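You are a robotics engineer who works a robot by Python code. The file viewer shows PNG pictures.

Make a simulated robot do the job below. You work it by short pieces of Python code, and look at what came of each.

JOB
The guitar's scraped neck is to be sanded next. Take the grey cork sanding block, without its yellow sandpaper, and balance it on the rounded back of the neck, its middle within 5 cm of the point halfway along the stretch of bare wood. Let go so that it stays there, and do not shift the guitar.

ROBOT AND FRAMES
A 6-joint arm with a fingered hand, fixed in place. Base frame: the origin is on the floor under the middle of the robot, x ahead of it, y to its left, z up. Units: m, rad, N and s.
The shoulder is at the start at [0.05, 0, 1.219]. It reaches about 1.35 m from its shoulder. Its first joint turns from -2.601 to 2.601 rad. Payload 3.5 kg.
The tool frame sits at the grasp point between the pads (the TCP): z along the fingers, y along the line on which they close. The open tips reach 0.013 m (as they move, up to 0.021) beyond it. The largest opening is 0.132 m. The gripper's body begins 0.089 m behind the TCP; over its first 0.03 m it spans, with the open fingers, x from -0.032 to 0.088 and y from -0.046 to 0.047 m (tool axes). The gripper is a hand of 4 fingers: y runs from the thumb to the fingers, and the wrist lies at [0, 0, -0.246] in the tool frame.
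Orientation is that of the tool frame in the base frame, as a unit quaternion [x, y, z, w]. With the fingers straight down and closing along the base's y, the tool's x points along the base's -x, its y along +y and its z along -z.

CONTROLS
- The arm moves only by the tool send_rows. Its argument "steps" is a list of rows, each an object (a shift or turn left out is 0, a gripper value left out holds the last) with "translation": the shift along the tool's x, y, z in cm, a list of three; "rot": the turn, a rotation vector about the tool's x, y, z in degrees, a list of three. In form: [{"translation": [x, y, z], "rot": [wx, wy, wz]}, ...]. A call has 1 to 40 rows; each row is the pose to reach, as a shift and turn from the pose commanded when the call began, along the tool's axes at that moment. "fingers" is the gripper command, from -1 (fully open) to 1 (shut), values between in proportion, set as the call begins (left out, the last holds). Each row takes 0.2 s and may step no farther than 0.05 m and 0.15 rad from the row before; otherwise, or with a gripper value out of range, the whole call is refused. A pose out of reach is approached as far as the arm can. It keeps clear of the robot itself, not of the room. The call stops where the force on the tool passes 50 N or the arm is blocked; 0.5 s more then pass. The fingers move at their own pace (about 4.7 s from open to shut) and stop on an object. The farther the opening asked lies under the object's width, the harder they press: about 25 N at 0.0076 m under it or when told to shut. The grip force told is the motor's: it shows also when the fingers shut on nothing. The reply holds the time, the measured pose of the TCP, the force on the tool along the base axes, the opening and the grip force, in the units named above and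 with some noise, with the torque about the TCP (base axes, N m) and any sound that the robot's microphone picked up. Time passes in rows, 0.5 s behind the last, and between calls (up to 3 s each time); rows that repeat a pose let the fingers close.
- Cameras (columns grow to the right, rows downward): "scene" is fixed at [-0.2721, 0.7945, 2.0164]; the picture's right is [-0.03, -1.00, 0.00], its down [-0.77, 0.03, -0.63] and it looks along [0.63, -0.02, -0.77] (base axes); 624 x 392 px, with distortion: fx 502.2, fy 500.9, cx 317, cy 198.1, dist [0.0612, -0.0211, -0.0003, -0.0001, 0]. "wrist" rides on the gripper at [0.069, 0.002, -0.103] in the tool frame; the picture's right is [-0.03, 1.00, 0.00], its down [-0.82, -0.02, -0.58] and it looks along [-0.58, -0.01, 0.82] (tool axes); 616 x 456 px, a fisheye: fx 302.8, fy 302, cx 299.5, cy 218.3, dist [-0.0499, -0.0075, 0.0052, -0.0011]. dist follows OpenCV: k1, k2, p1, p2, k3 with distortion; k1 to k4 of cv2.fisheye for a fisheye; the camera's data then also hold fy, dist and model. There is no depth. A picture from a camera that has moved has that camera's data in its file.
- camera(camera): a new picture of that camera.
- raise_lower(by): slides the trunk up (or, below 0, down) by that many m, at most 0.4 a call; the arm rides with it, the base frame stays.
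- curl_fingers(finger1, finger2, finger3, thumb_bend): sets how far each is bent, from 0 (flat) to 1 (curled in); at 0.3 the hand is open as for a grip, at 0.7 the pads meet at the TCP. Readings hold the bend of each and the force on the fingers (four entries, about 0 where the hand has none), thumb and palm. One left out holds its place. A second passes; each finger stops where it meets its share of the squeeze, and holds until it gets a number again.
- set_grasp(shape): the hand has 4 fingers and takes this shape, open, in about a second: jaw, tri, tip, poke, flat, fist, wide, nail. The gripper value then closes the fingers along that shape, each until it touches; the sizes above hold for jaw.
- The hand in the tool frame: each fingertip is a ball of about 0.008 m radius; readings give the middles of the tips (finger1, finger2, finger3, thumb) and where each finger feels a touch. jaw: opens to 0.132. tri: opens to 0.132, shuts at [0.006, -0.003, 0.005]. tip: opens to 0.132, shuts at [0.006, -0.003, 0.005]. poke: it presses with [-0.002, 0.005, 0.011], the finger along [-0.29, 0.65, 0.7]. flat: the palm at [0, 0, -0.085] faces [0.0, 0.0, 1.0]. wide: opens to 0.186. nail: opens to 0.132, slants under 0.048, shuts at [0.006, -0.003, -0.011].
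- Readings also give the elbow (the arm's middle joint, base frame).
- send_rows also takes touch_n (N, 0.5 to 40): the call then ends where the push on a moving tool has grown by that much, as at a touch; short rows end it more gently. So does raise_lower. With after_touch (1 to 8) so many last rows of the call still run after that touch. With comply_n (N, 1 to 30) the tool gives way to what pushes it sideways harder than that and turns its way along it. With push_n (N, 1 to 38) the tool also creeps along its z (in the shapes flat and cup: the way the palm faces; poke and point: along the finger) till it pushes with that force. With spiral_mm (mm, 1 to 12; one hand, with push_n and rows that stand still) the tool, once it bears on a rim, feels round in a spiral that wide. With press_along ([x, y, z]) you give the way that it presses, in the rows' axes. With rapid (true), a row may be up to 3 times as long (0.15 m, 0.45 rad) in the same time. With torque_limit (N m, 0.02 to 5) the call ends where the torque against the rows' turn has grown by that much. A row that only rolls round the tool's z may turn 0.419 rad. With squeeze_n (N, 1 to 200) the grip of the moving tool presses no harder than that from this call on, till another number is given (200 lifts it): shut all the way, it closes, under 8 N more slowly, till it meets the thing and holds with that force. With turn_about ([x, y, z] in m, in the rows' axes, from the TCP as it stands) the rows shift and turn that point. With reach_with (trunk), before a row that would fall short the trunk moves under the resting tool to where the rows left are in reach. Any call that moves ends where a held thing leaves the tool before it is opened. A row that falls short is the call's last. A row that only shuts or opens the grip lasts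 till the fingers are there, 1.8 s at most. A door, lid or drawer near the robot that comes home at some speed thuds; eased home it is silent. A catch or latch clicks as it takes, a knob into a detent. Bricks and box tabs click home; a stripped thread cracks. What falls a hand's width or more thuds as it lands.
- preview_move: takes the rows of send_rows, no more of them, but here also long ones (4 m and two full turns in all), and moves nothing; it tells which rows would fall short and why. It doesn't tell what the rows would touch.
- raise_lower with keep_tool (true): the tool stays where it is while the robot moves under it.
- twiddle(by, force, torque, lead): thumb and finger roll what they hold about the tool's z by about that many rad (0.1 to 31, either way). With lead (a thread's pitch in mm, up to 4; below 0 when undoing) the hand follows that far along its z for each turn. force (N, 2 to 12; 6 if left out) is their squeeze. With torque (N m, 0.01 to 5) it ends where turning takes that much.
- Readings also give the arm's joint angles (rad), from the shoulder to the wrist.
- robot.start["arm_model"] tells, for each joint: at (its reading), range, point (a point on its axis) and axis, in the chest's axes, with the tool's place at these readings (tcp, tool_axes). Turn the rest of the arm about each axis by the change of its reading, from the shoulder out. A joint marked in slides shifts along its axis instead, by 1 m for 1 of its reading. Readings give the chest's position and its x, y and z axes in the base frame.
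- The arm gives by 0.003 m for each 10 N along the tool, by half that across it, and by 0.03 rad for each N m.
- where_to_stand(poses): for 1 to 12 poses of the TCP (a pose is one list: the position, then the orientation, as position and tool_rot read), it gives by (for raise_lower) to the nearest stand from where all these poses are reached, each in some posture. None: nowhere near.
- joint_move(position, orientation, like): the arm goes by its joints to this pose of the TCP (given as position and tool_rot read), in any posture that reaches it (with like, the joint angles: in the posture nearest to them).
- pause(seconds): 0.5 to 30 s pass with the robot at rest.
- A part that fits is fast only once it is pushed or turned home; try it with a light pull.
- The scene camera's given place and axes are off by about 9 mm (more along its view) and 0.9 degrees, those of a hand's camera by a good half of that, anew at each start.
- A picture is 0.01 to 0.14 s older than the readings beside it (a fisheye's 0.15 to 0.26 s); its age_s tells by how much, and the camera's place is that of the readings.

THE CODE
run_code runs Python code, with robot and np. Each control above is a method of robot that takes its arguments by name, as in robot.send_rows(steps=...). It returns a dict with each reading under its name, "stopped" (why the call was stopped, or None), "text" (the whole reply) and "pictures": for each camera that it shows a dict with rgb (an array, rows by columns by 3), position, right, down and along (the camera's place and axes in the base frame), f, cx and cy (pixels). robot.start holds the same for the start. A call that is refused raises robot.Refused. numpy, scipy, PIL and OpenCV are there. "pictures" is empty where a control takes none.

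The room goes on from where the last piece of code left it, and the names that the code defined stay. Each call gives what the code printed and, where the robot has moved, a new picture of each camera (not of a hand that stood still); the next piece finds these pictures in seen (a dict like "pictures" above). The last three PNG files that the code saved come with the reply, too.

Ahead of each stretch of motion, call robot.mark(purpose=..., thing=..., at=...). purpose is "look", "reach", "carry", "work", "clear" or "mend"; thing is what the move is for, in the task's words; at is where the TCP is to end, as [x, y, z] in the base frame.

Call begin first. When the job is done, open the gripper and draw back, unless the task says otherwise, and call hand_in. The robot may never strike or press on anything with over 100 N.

Request:
begin()

```text
The code runs in /workdir/runs/start0.
clock: 0.0
position: [0.9639, -0.028, 0.9721]
tool_rot: [0.001, 1.0, 0.0, 0.0]
wrist_force: [-0.6, -0.3, -1.2]
wrist_torque: [0.0, -0.01, 0.02]
grip_width: 0.1319
grasp_force: 0.1
shape: jaw
bend: [0.3, 0.3, 0.3, 0.3]
finger forces: [0.1, 0.1, 0.0, 0.1, 0.1, 0.0]
fingertips: [[0.0182, 0.0738, 0.0049], [-0.0185, 0.074, 0.0047], [-0.0176, -0.0749, 0.0053], [0.0169, -0.0746, 0.0041]]
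joint angles: [0.03, 0.0, 0.197, 0.239, 0.0, -1.571, -1.6]
elbow: [0.8642, -0.0258, 1.2183]
trunk travel left (down, up): [-0.884, 0.086]
chest position: [-0.0004, -0.0003, 1.219]
chest axes: [[1.0, 0.0, 0.0], [0.0, 1.0, 0.0], [0.0, 0.0, 1.0]]
at 0 s; pictures: scene, wrist
```

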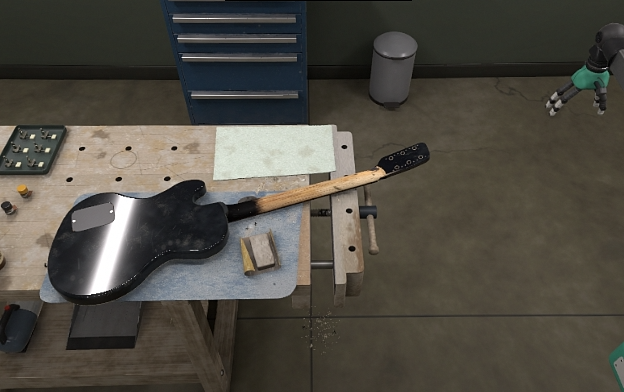

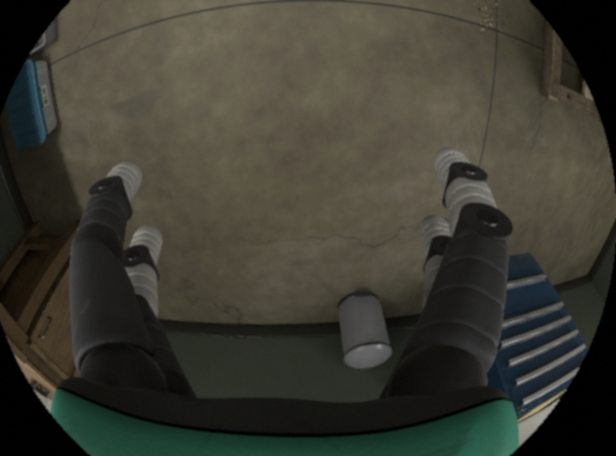

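```python
from PIL import Image
import cv2, json
s=robot.start
print({k:v for k,v in s.items() if k not in ('pictures','text')})
for k,p in s['pictures'].items():
    print(k,{a:b for a,b in p.items() if a!='rgb'})
im=s['pictures']['scene']['rgb']
def crop(im,x0,y0,x1,y1,k,name):
    c=Image.fromarray(np.asarray(im).astype(np.uint8)).crop((x0,y0,x1,y1)).resize(((x1-x0)*k,(y1-y0)*k),Image.BICUBIC); c.save(name)
crop(im,220,215,300,290,12,'a.png')
crop(im,200,120,450,310,5,'b.png')
```

```text
{'stopped': None, 'clock': 0.0, 'position': [0.9639, -0.028, 0.9721], 'tool_rot': [0.001, 1.0, 0.0, 0.0], 'wrist_force': [-0.6, -0.3, -1.2], 'wrist_torque': [0.0, -0.01, 0.02], 'grip_width': 0.1319, 'grasp_force': 0.1, 'shape': 'jaw', 'bend': [0.3, 0.3, 0.3, 0.3], 'finger forces': [0.1, 0.1, 0.0, 0.1, 0.1, 0.0], 'fingertips': [[0.0182, 0.0738, 0.0049], [-0.0185, 0.074, 0.0047], [-0.0176, -0.0749, 0.0053], [0.0169, -0.0746, 0.0041]], 'joint angles': [0.03, 0.0, 0.197, 0.239, 0.0, -1.571, -1.6], 'elbow': [0.8642, -0.0258, 1.2183], 'trunk travel left (down, up)': [-0.884, 0.086], 'chest position': [-0.0004, -0.0003, 1.219], 'chest axes': [[1.0, 0.0, 0.0], [0.0, 1.0, 0.0], [0.0, 0.0, 1.0]], 'arm_model': {'at': [0.03037, 0.00017, 0.1967, 0.23859, -0.00017, -1.5708, -1.60117], 'range': [[-2.56563, 2.56563], [0.0, 0.0], [0.0, 0.31416], [0.0, 0.31416], [-2.86234, 2.86234], [-2.00713, 2.00713], [-3.00197, 3.00197]], 'point': [[0.05, 0.0, -0.11], [0.05, 0.0, 0.0], [0.6064, -0.0169, 0.0], [0.8649, -0.0248, 0.0], [0.8649, -0.0248, 0.0], [0.9649, -0.0279, 0.0], [0.9649, -0.0279, -0.065]], 'axis': [[0.0, 0.0, -1.0], [0.0, 0.0, 0.0], [0.9995, -0.0304, 0.0], [0.9995, -0.0304, 0.0], [0.9995, -0.0304, 0.0], [-0.0304, -0.9995, 0.0001], [0.0, -0.0001, -1.0]], 'slides': [False, False, True, True, False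, False, False], 'tcp': [0.9649, -0.0279, -0.2463], 'tool_axes': [[-1.0, 0.0001, 0.0], [0.0001, 1.0, -0.0001], [0.0, -0.0001, -1.0]]}}
scene {'position': array([-0.2721,  0.7945,  2.0164]), 'right': array([-0.0348, -0.9994,  0.    ]), 'down': array([-0.7743,  0.0269, -0.6323]), 'along': array([ 0.6319, -0.022 , -0.7747]), 'f': 502.2, 'cx': 317.0, 'cy': 198.1, 'fy': 500.9, 'dist': array([ 0.0612, -0.0211, -0.0003, -0.0001,  0.    ]), 'model': 'radial', 'age_s': 0.078}
wrist {'position': array([ 0.8957, -0.0267,  1.0757]), 'right': array([ 2.550e-02,  9.997e-01, -6.000e-04]), 'down': array([ 0.8155, -0.0205,  0.5784]), 'along': array([ 0.5782, -0.0152, -0.8157]), 'f': 302.8, 'cx': 299.5, 'cy': 218.3, 'fy': 302.0, 'dist': array([-0.0499, -0.0075,  0.0052, -0.0011]), 'model': 'fisheye', 'age_s': 0.249}
at 0 s; pictures: a.png, b.png
```

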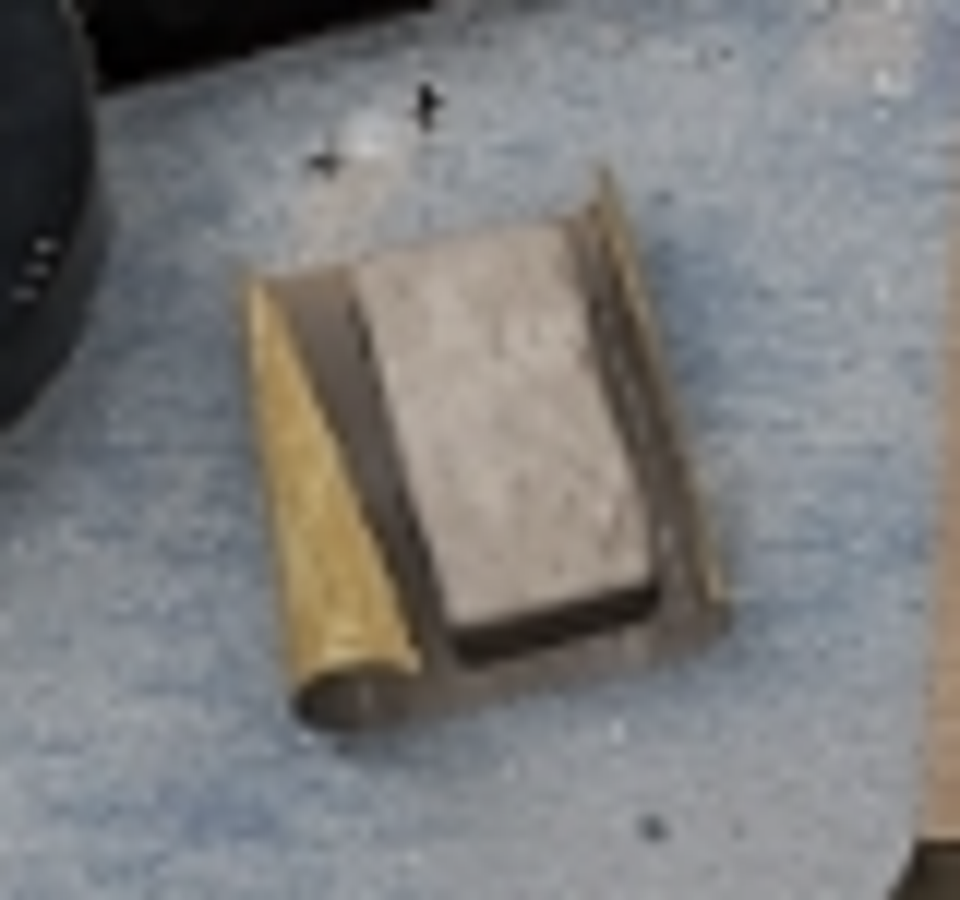

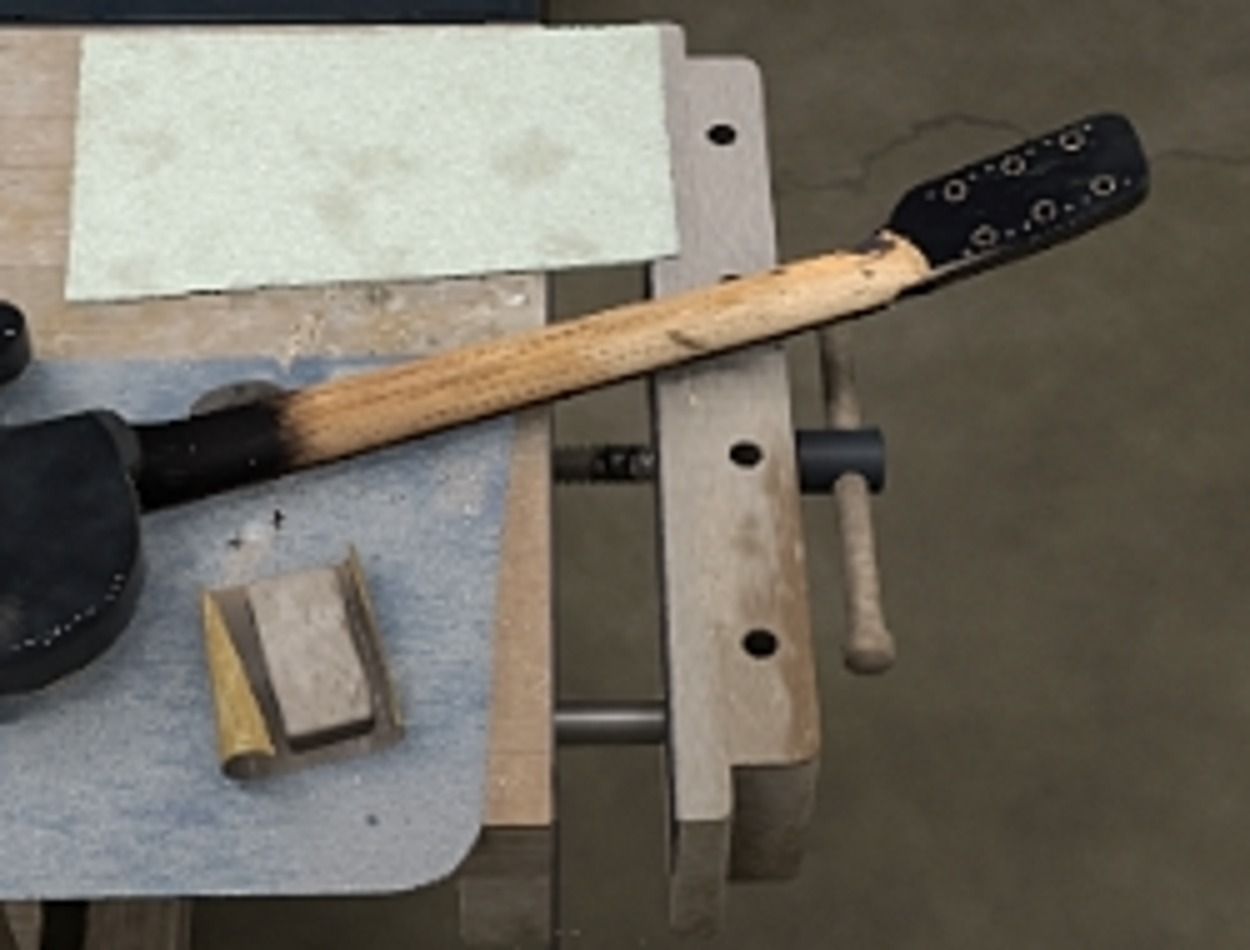

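```python
from scipy.spatial.transform import Rotation as R
def ray(p,u,v):
    K=np.array([[p['f'],0,p['cx']],[0,p['fy'],p['cy']],[0,0,1.]])
    pt=np.array([[[u,v]]],float)
    if p['model']=='fisheye': x=cv2.fisheye.undistortPoints(pt,K,np.array(p['dist'],float))[0,0]
    else: x=cv2.undistortPoints(pt,K,np.array(p['dist'],float))[0,0]
    d=x[0]*np.array(p['right'])+x[1]*np.array(p['down'])+np.array(p['along'])
    return np.array(p['position']),d/np.linalg.norm(d)
def atz(p,u,v,z):
    o,d=ray(p,u,v); return o+d*(z-o[2])/d[2]
def proj(p,X):
    X=np.atleast_2d(X)-np.array(p['position'])
    c=np.stack([X@p['right'],X@p['down'],X@p['along']],1)
    K=np.array([[p['f'],0,p['cx']],[0,p['fy'],p['cy']],[0,0,1.]])
    if p['model']=='fisheye': r=cv2.fisheye.projectPoints(c[None],np.zeros(3),np.zeros(3),K,np.array(p['dist'],float))[0]
    else: r=cv2.projectPoints(c,np.zeros(3),np.zeros(3),K,np.array(p['dist'],float))[0]
    return r.reshape(-1,2)
def avg(cam,n=6):
    ps=[robot.camera(camera=cam)['pictures'][cam] for i in range(n)]
    p=dict(ps[-1]); p['rgb']=np.mean([q['rgb'].astype(float) for q in ps],0)
    for k in ('position','right','down','along'): p[k]=np.mean([q[k] for q in ps],0)
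    return p
S0=avg('scene',8); W0=avg('wrist',4)
def cp(x,y,x0,y0,k): return (x0+x/k-0.5,y0+y/k-0.5)
top=[cp(355,263,220,215,12),cp(562,222,220,215,12),cp(655,580,220,215,12),cp(447,628,220,215,12)]
for z in (0.75,0.8,0.85,0.9,0.95):
    P=np.array([atz(S0,*t,z) for t in top])
    print(z,P.mean(0).round(3),[np.linalg.norm(P[i]-P[(i+1)%4]).round(3) for i in range(4)])
    a=atz(S0,*cp(285,430,200,120,5),z);b=atz(S0,*cp(915,255,200,120,5),z)
    print('  neck',a.round(3),b.round(3),np.linalg.norm(a-b), 'guitar len',np.linalg.norm(atz(S0,50,260,z)-atz(S0,429,150,z)))
crop(S0['rgb'],0,0,624,392,3,'a.png')
crop(W0['rgb'],0,0,616,456,3,'b.png')
crop(S0['rgb'],220,215,300,290,12,'c.png')
```

```text
0.75 [0.568 0.932 0.75 ] [np.float64(0.053), np.float64(0.111), np.float64(0.052), np.float64(0.113)]
  neck [0.737 0.954 0.75 ] [0.875 0.531 0.75 ] 0.4443059909174965 guitar len 1.25652154781402
0.8 [0.534 0.926 0.8  ] [np.float64(0.051), np.float64(0.107), np.float64(0.05), np.float64(0.108)]
  neck [0.697 0.948 0.8  ] [0.829 0.542 0.8  ] 0.4267639034681323 guitar len 1.2069115688257848
0.85 [0.501 0.921 0.85 ] [np.float64(0.049), np.float64(0.103), np.float64(0.048), np.float64(0.104)]
  neck [0.657 0.941 0.85 ] [0.784 0.552 0.85 ] 0.4092218160187681 guitar len 1.1573015898375496
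0.9 [0.468 0.916 0.9  ] [np.float64(0.047), np.float64(0.098), np.float64(0.046), np.float64(0.099)]
  neck [0.617 0.935 0.9  ] [0.739 0.563 0.9  ] 0.39167972856940403 guitar len 1.1076916108493147
0.95 [0.435 0.91  0.95 ] [np.float64(0.045), np.float64(0.094), np.float64(0.044), np.float64(0.095)]
  neck [0.578 0.929 0.95 ] [0.694 0.573 0.95 ] 0.3741376411200398 guitar len 1.0580816318610795
at 0 s; pictures: a.png, b.png, c.png
```

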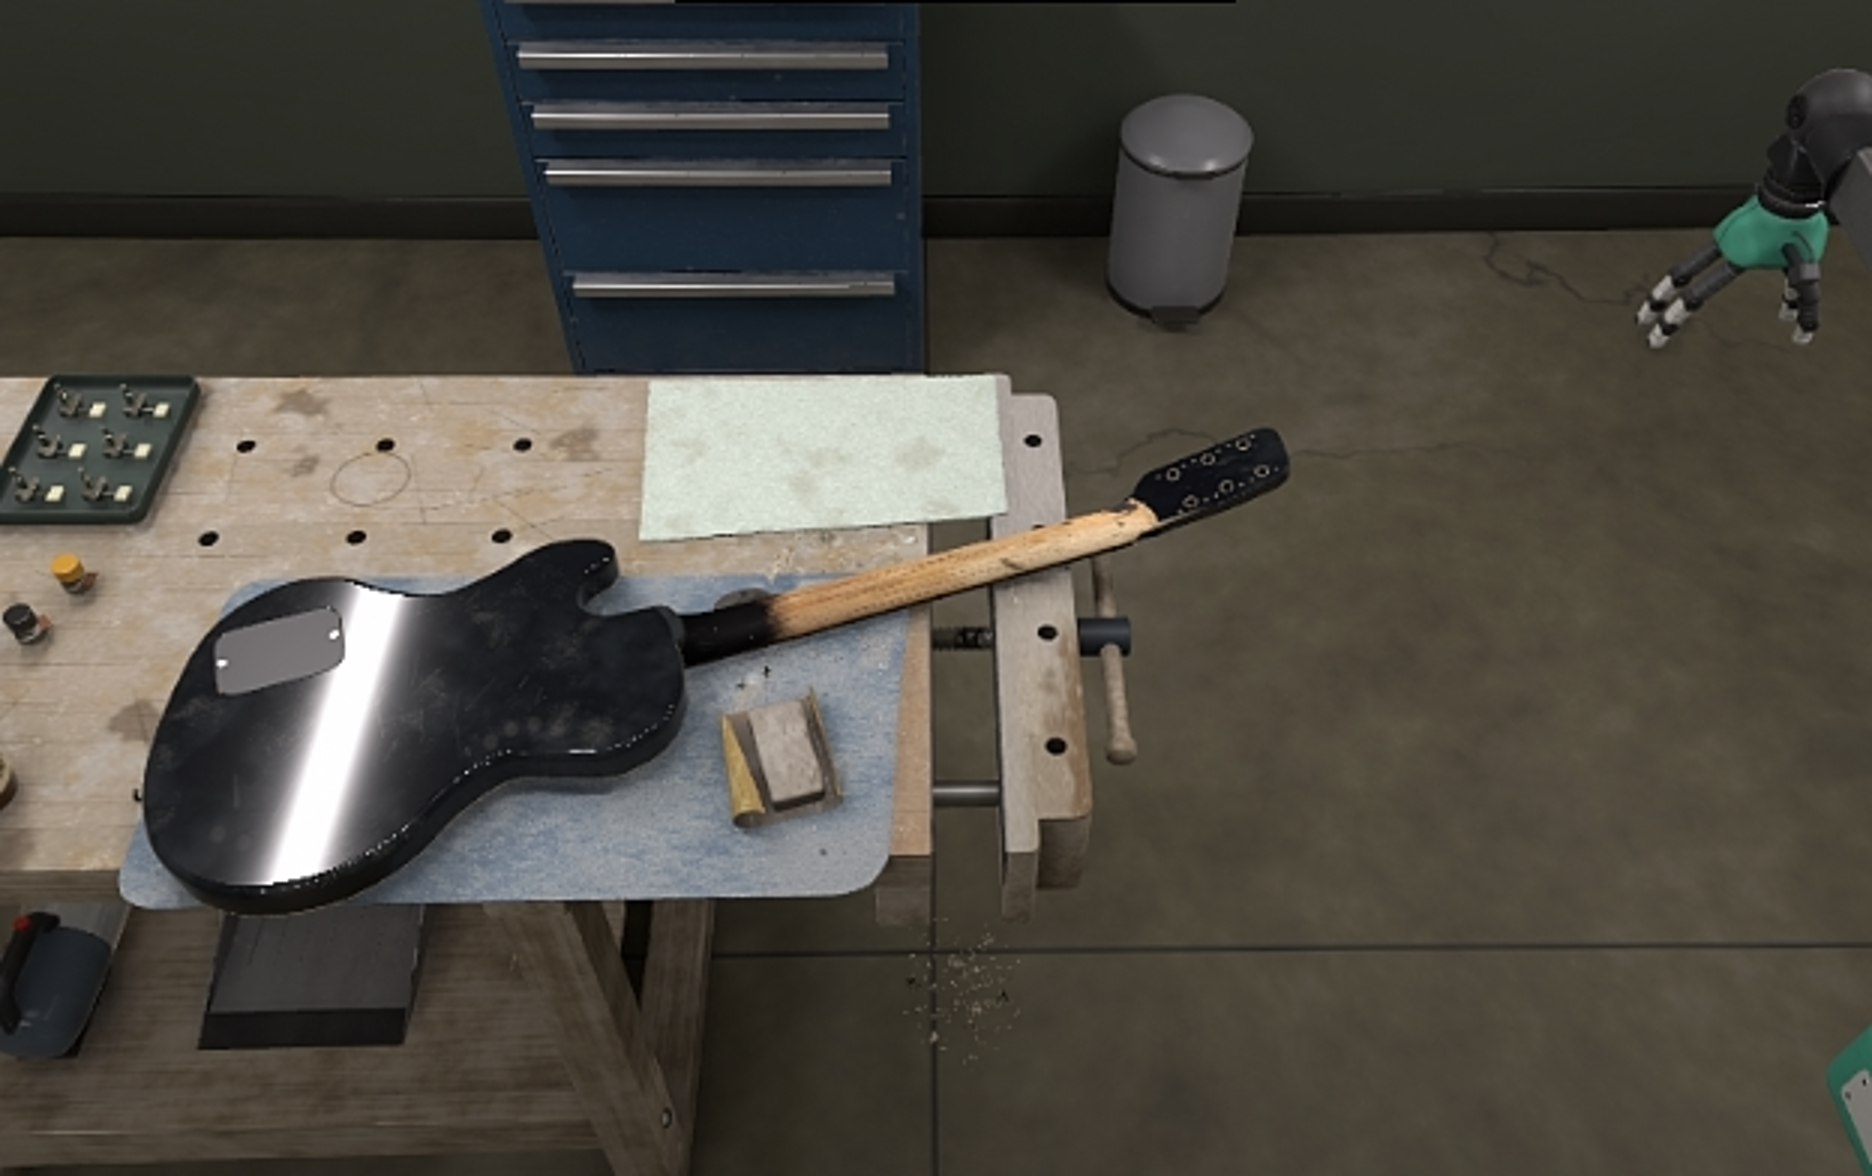

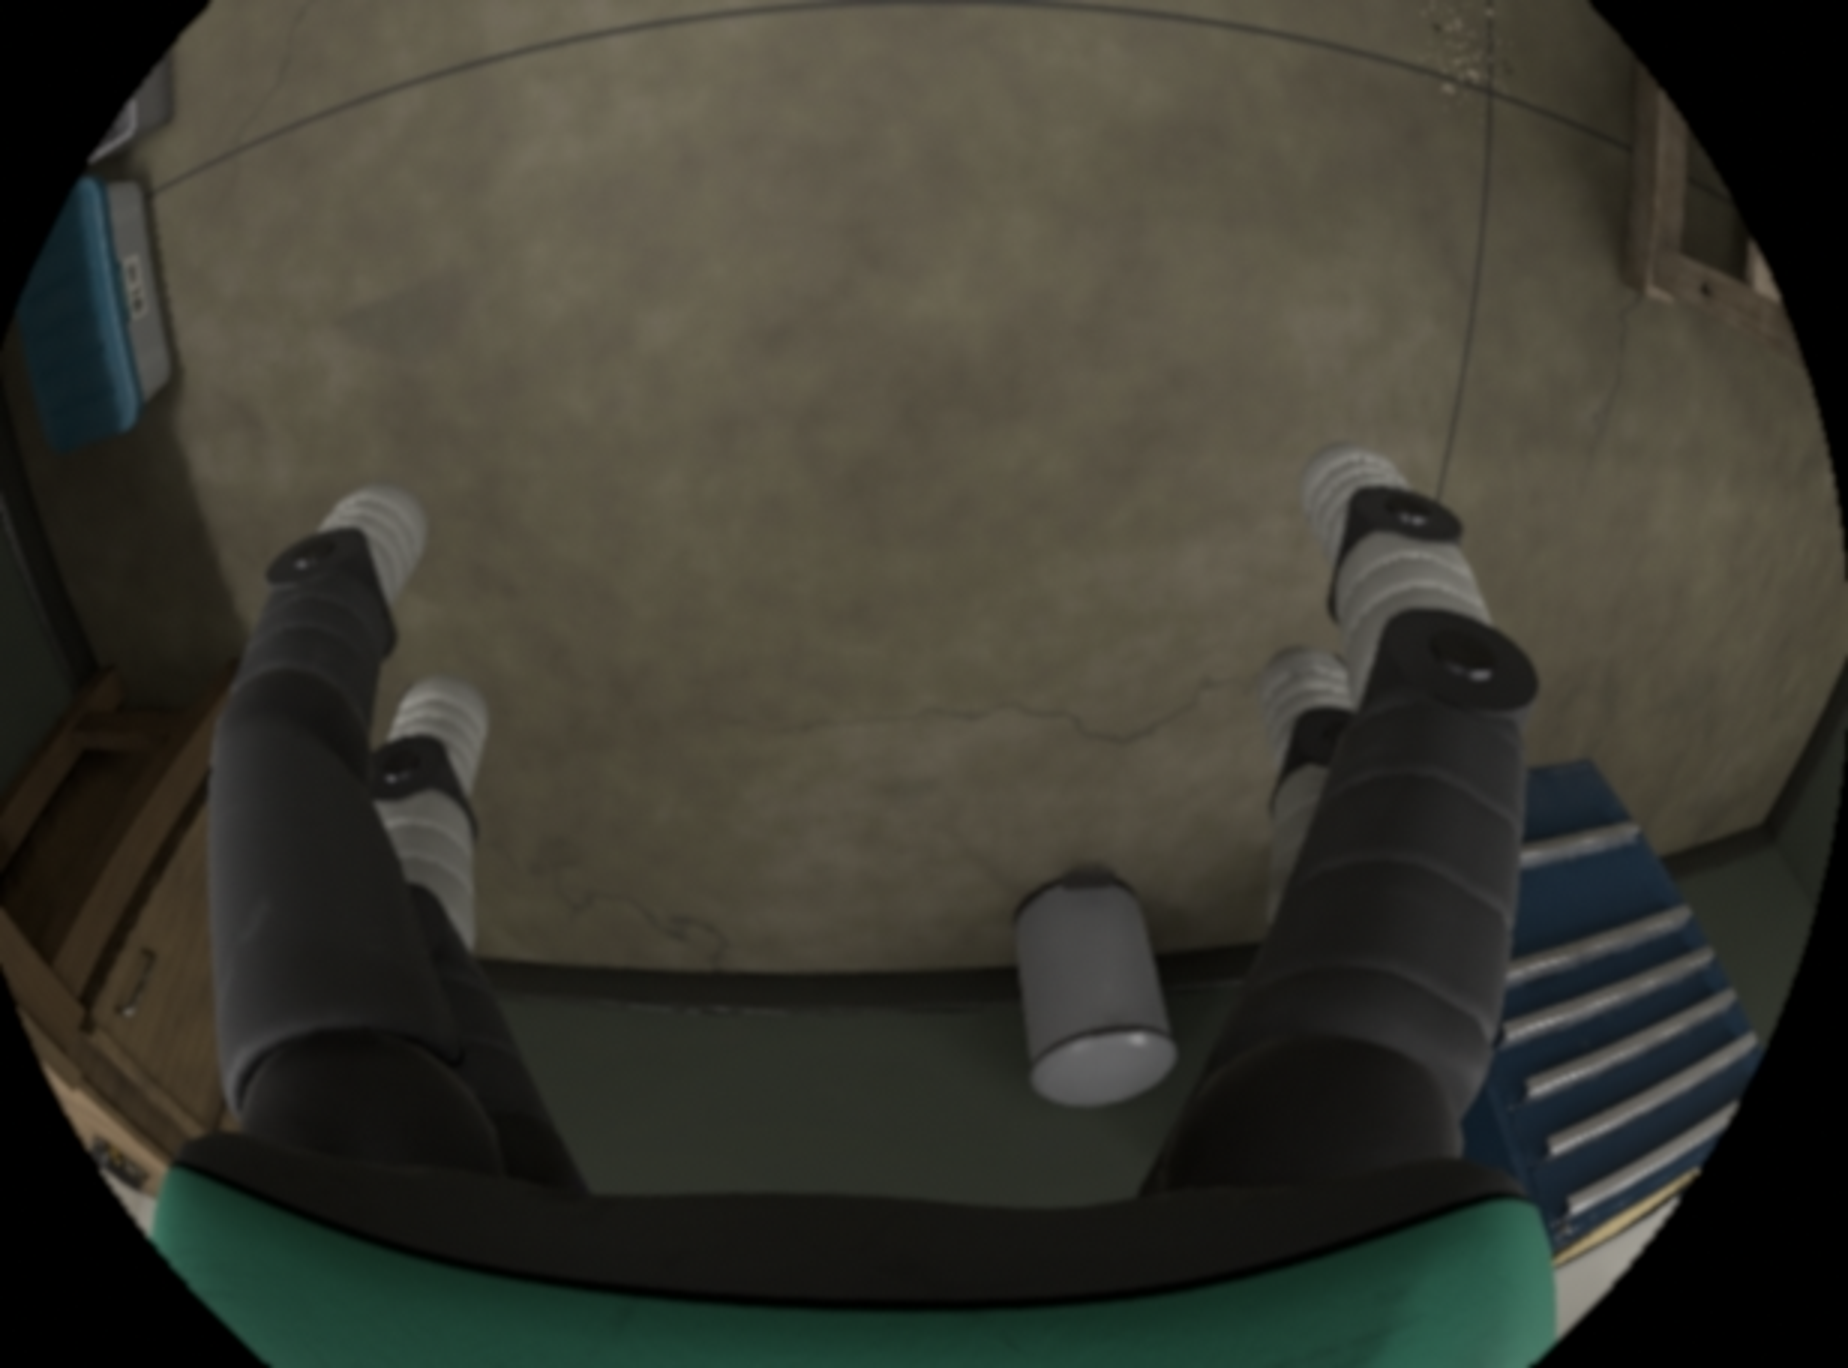

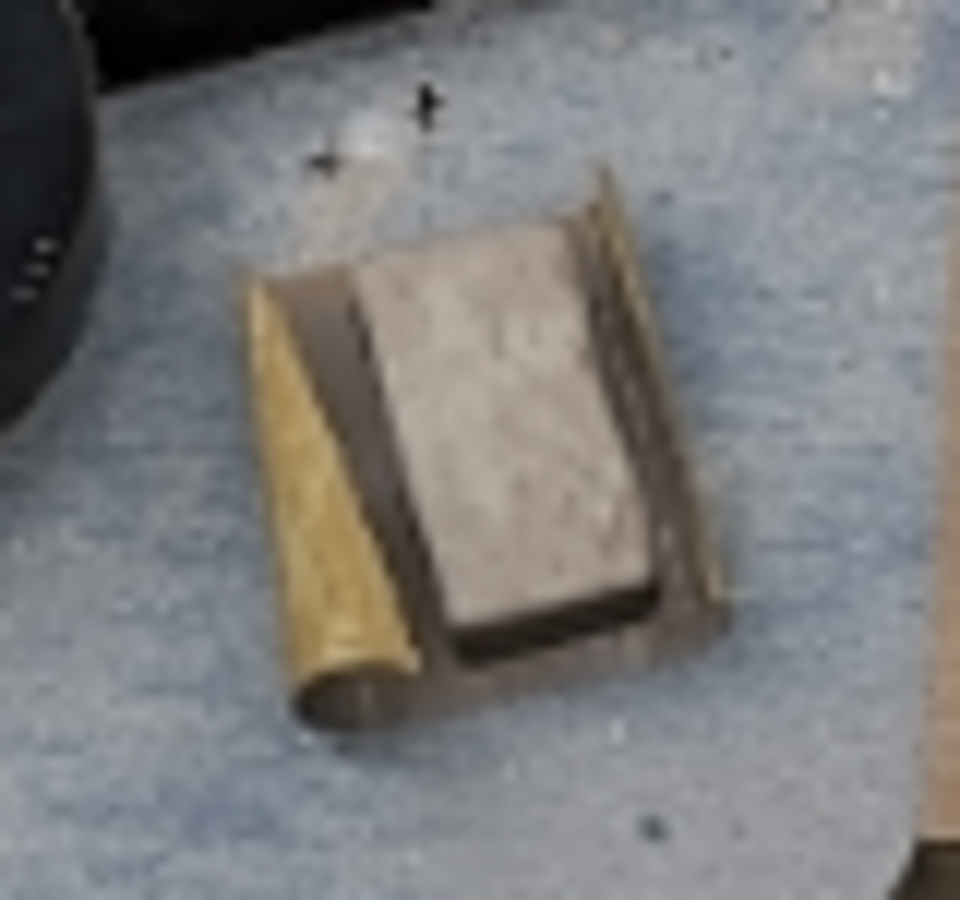

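```python
def Rdown(yaw_deg):
    a=np.radians(yaw_deg); y=np.array([np.cos(a),np.sin(a),0]); z=np.array([0,0,-1.]); x=np.cross(y,z)
    return R.from_matrix(np.stack([x,y,z],1))
def rel(p0,R0,p,Rr):
    return {'translation':(R0.inv().apply(np.array(p)-p0)*100).tolist(),'rot':np.degrees((R0.inv()*Rr).as_rotvec()).tolist()}
p0=np.array(s['position']);R0=R.from_quat(s['tool_rot'])
for p,yw in (([0.9,0.2,1.055],150),([0.9,0.2,1.0],150),([0.9,0.2,0.9],150),([0.9,0.2,1.12],150),([0.47,0.92,0.972],197)):
    print(p,robot.preview_move(steps=[rel(p0,R0,p,Rdown(yw))])['text'])
q=Rdown(197).as_quat().tolist()
for z in (0.8,0.85,0.9,0.95,1.0,1.05,1.1):
    print(z,robot.where_to_stand(poses=[[0.47,0.92,z]+q])['text'])
# floor points
print(atz(S0,935/3,951/3,0),atz(W0,1491/3,92/3,0))
print(atz(S0,1175/3,320/3,0.02),atz(W0,1087/3,875/3,0.02))
print('foot',atz(W0,1628/3,290/3,0),atz(W0,1635/3,60/3,0))
print(proj(S0,p0+R0.apply(np.array(s['fingertips'])))*3+1.5)
print(proj(W0,p0+R0.apply(np.array(s['fingertips'])))*3+1.5)
```

```text
[0.9, 0.2, 1.055] would fall short: row 1 (row 1: the arm can't take that pose from this posture; short by 0.249 m and 1.047 rad; no clear posture reaches the last pose from here; with reach_with the robot looks for a place from which the rows are in reach)
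fingertips at the last pose, as now bent (base frame): [[0.827, 0.221, 1.051], [0.845, 0.253, 1.051], [0.974, 0.179, 1.051], [0.956, 0.148, 1.051]]
[0.9, 0.2, 1.0] would fall short: row 1 (row 1: the arm can't take that pose from this posture; short by 0.227 m and 1.012 rad; no clear posture reaches the last pose from here; with reach_with the robot looks for a place from which the rows are in reach)
fingertips at the last pose, as now bent (base frame): [[0.827, 0.221, 0.996], [0.845, 0.253, 0.996], [0.974, 0.179, 0.996], [0.956, 0.148, 0.996]]
[0.9, 0.2, 0.9] would fall short: row 1 (row 1: the arm can't take that pose from this posture; short by 0.243 m and 1.047 rad; no clear posture reaches the last pose from here; with reach_with the robot looks for a place from which the rows are in reach)
fingertips at the last pose, as now bent (base frame): [[0.827, 0.221, 0.896], [0.845, 0.252, 0.896], [0.974, 0.179, 0.896], [0.956, 0.148, 0.896]]
[0.9, 0.2, 1.12] would fall short: row 1 (row 1: the arm can't take that pose from this posture; short by 0.278 m and 1.047 rad; no clear posture reaches the last pose from here; with reach_with the robot looks for a place from which the rows are in reach)
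fingertips at the last pose, as now bent (base frame): [[0.827, 0.221, 1.116], [0.845, 0.253, 1.116], [0.974, 0.179, 1.116], [0.956, 0.148, 1.116]]
[0.47, 0.92, 0.972] would fall short: row 1 (row 1: the arm can't take that pose from this posture; short by 0.303 m and 0.524 rad; another posture of the arm reaches the last pose; with reach_with the robot looks for a place from which the rows are in reach)
fingertips at the last pose, as now bent (base frame): [[0.404, 0.88, 0.967], [0.393, 0.915, 0.967], [0.535, 0.958, 0.967], [0.545, 0.924, 0.967]]
0.8 by: None
0.85 by: None
0.9 by: None
0.95 by: None
1.0 by: None
1.05 by: None
1.1 by: None
[0.7074994  0.78345959 0.        ] [0.75752461 0.76500793 0.        ]
[2.05087565 0.26493333 0.02      ] [2.14139847 0.28176922 0.02      ]
foot [0.9926737  1.09951115 0.        ] [0.59634632 1.07834728 0.        ]
[[1626.18324194  310.2892187 ]
 [1615.28748915  287.56068734]
 [1757.2888231   284.23192198]
 [1769.62068288  304.54329902]]
[[1399.49225334  498.9184074 ]
 [1347.20546092  696.25250463]
 [ 463.07096703  706.02536396]
 [ 402.49339051  529.64467537]]
at 0 s; pictures: scene, wrist
```

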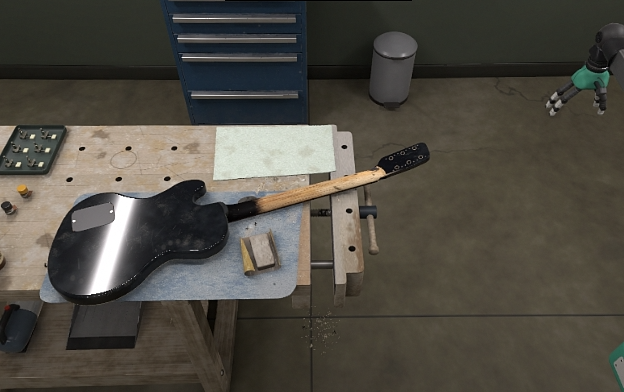

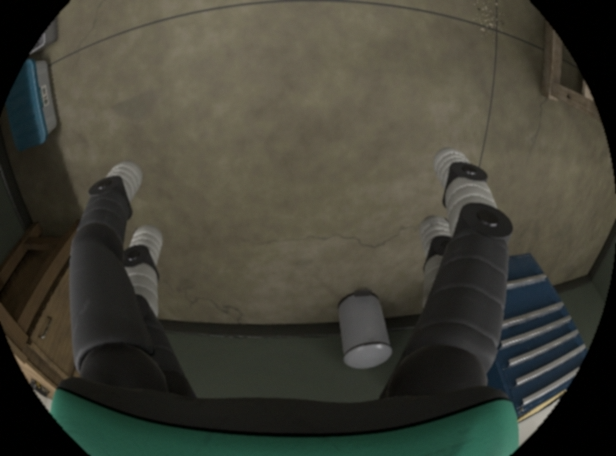

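```python
for p,yw in (([0.9,0.2,0.972],150),([0.9,0.2,0.975],150),([0.9,0.2,0.98],150),([0.9,0.2,0.96],150),([0.9639,-0.028,0.99],90)):
    print(p,robot.preview_move(steps=[rel(p0,R0,p,Rdown(yw))])['text'])
try:
    print(robot.preview_move(steps=[rel(p0,R0,[0.9,0.2,1.05],Rdown(150))],reach_with='trunk')['text'])
except Exception as e: print('E',e)
print(robot.preview_move(steps=[rel(p0,R0,[0.9,0.2,0.972],Rdown(150)),rel(p0,R0,[0.7,0.55,0.972],Rdown(190)),rel(p0,R0,[0.47,0.92,0.972],Rdown(197))])['text'])
for z in (0.872,0.922,0.972,1.022):
    print(z,robot.where_to_stand(poses=[[0.47,0.92,z]+q])['text'])
print([m for m in dir(robot) if not m.startswith('_')])
```

```text
[0.9, 0.2, 0.972] every row is in reach
fingertips at the last pose, as now bent (base frame): [[0.827, 0.221, 0.968], [0.845, 0.252, 0.968], [0.974, 0.179, 0.968], [0.956, 0.148, 0.968]]
[0.9, 0.2, 0.975] every row is in reach
fingertips at the last pose, as now bent (base frame): [[0.827, 0.221, 0.971], [0.845, 0.252, 0.971], [0.974, 0.179, 0.971], [0.956, 0.148, 0.971]]
[0.9, 0.2, 0.98] would fall short: row 1 (row 1: the arm can't take that pose from this posture; short by 0.181 m and 0.803 rad; no clear posture reaches the last pose from here; it does with the tool turned by [-0.122, -0.227, 0.0] rad about the base axes; with reach_with the robot looks for a place from which the rows are in reach)
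fingertips at the last pose, as now bent (base frame): [[0.827, 0.221, 0.976], [0.845, 0.252, 0.976], [0.974, 0.179, 0.976], [0.956, 0.148, 0.976]]
[0.9, 0.2, 0.96] would fall short: row 1 (row 1: the arm can't take that pose from this posture; short by 0.181 m and 0.803 rad; no clear posture reaches the last pose from here; with reach_with the robot looks for a place from which the rows are in reach)
fingertips at the last pose, as now bent (base frame): [[0.827, 0.221, 0.956], [0.845, 0.252, 0.956], [0.974, 0.179, 0.956], [0.956, 0.148, 0.956]]
[0.9639, -0.028, 0.99] would fall short: row 1 (row 1: the arm can't take that pose from this posture; short by 0.018 m and 0.0 rad; no clear posture reaches the last pose from here; with reach_with the robot looks for a place from which the rows are in reach)
fingertips at the last pose, as now bent (base frame): [[0.947, 0.046, 0.986], [0.983, 0.046, 0.986], [0.983, -0.102, 0.986], [0.947, -0.102, 0.986]]
would fall short: row 1 (row 1: the arm can't take that pose from this posture; short by 0.246 m and 1.047 rad; no clear posture reaches the last pose from here; with reach_with the robot looks for a place from which the rows are in reach)
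fingertips at the last pose, as now bent (base frame): [[0.827, 0.221, 1.046], [0.845, 0.253, 1.046], [0.974, 0.179, 1.046], [0.956, 0.148, 1.046]]
would fall short: row 2, 3 (row 2: the arm can't take that pose from this posture; short by 0.011 m and 0.017 rad; another posture of the arm reaches the last pose; with reach_with the robot looks for a place from which the rows are in reach)
fingertips at the last pose, as now bent (base frame): [[0.404, 0.88, 0.967], [0.393, 0.915, 0.967], [0.535, 0.958, 0.967], [0.545, 0.924, 0.967]]
0.872 by: -0.1
0.922 by: None
0.972 by: 0.0
1.022 by: None
['Refused', 'start']
at 0 s; pictures: scene, wrist
```

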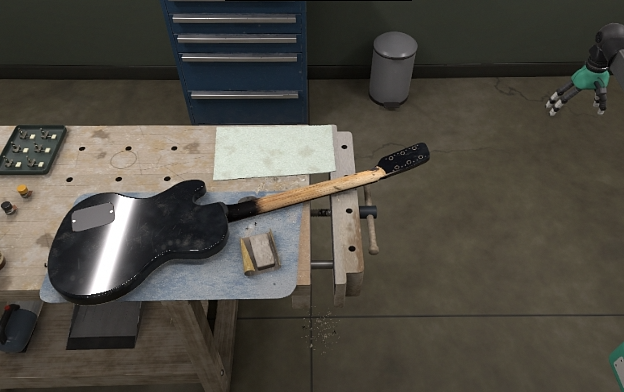

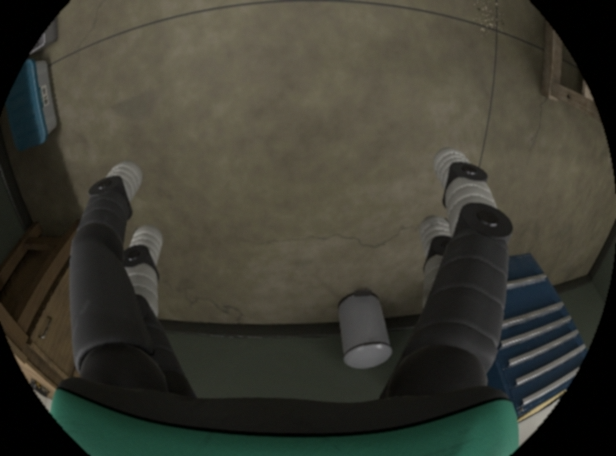

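```python
from scipy.spatial.transform import Slerp
def path(p0,R0,p1,R1,ds=0.035,da=0.11,nmin=2):
    p0=np.array(p0,float);p1=np.array(p1,float)
    L=np.linalg.norm(p1-p0);A=(R0.inv()*R1).magnitude()
    n=max(nmin,int(np.ceil(max(L/ds,A/da)))+1)
    w=np.ones(n); 
    if n>2: w[0]=w[-1]=0.5
    t=np.clip(np.cumsum(w)/w.sum(),0,1)
    sl=Slerp([0,1],R.concatenate([R0,R1]))
    return [(p0+(p1-p0)*k,sl(k)) for k in t]
pc=np.array([0.9645,-0.028,0.9725]);Rc=Rdown(90)
for mid,yw in (([0.86,0.18,0.9725],150),([0.86,0.18,0.9725],140)):
    P=path(pc,Rc,mid,Rdown(yw))+path(mid,Rdown(yw),[0.52,0.92,0.9725],Rdown(197))
    print(len(P),robot.preview_move(steps=[rel(pc,Rc,*x) for x in P])['text'])
P=path(pc,Rc,[0.52,0.92,0.9725],Rdown(197),ds=0.045)+path([0.52,0.92,0.9725],Rdown(197),[0.75,0.77,0.9725],Rdown(198))
print(len(P),robot.preview_move(steps=[rel(pc,Rc,*x) for x in P])['text'])
```

```text
36 every row is in reach
fingertips at the last pose, as now bent (base frame): [[0.455, 0.881, 0.968], [0.444, 0.916, 0.968], [0.586, 0.959, 0.968], [0.596, 0.925, 0.968]]
34 every row is in reach
fingertips at the last pose, as now bent (base frame): [[0.455, 0.881, 0.968], [0.444, 0.916, 0.968], [0.586, 0.959, 0.968], [0.596, 0.925, 0.968]]
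34 would fall short: row 16 (row 16: the arm can't take that pose from this posture; short by 0.011 m and 0.017 rad; another posture of the arm reaches the last pose; with reach_with the robot looks for a place from which the rows are in reach)
fingertips at the last pose, as now bent (base frame): [[0.686, 0.73, 0.968], [0.674, 0.764, 0.968], [0.815, 0.81, 0.968], [0.826, 0.776, 0.968]]
at 0 s; pictures: scene, wrist
```

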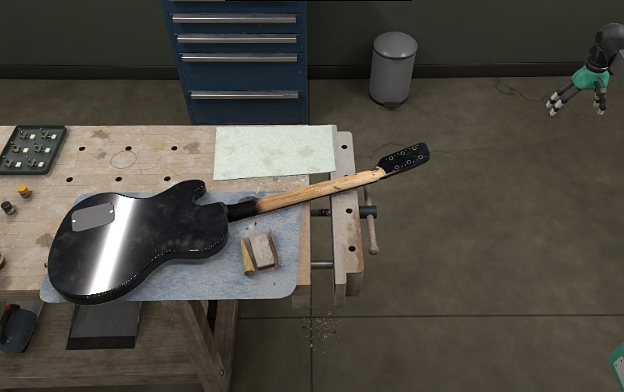

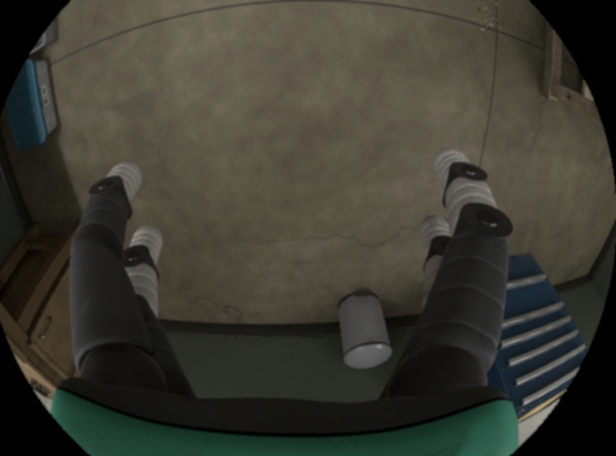

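```python
def go(p1,R1,ds=0.035,da=0.11,**kw):
    global pc,Rc
    P=path(pc,Rc,p1,R1,ds,da)
    r=robot.send_rows(steps=[rel(pc,Rc,*x) for x in P],**kw)
    pc=np.array(p1,float);Rc=R1
    print(r['text']); return r
robot.mark(purpose='reach',thing='grey cork sanding block',at=[0.84,0.2,0.9725])
r=go([0.84,0.2,0.9725],Rdown(150))
S1=avg('scene',4);W1=avg('wrist',4);r1=r
crop(S1['rgb'],0,0,624,392,3,'a.png')
crop(W1['rgb'],0,0,616,456,3,'b.png')
```

```text
clock: 2.8
position: [0.8399, 0.1999, 0.9732]
tool_rot: [-0.498, 0.867, -0.002, 0.001]
wrist_force: [0.5, 0.0, 0.0]
wrist_torque: [0.01, 0.0, 0.02]
grip_width: 0.1319
grasp_force: 0.1
shape: jaw
bend: [0.3, 0.3, 0.3, 0.3]
finger forces: [0.0, 0.1, 0.1, 0.0, 0.1, 0.0]
fingertips: [[0.0182, 0.0738, 0.0049], [-0.0185, 0.074, 0.0047], [-0.0176, -0.0749, 0.0053], [0.0169, -0.0746, 0.0041]]
joint angles: [-0.248, 0.0, 0.148, 0.187, -0.003, -1.569, -2.367]
elbow: [0.7454, 0.1755, 1.2182]
joints allow a turn about the tool's z of: [5.236, -0.524]
trunk travel left (down, up): [-0.884, 0.086]
chest position: [-0.0004, -0.0004, 1.219]
chest axes: [[1.0, 0.0, 0.0], [0.0, 1.0, 0.0001], [0.0, -0.0001, 1.0]]
at 3 s; pictures: scene, wrist, a.png, b.png
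```

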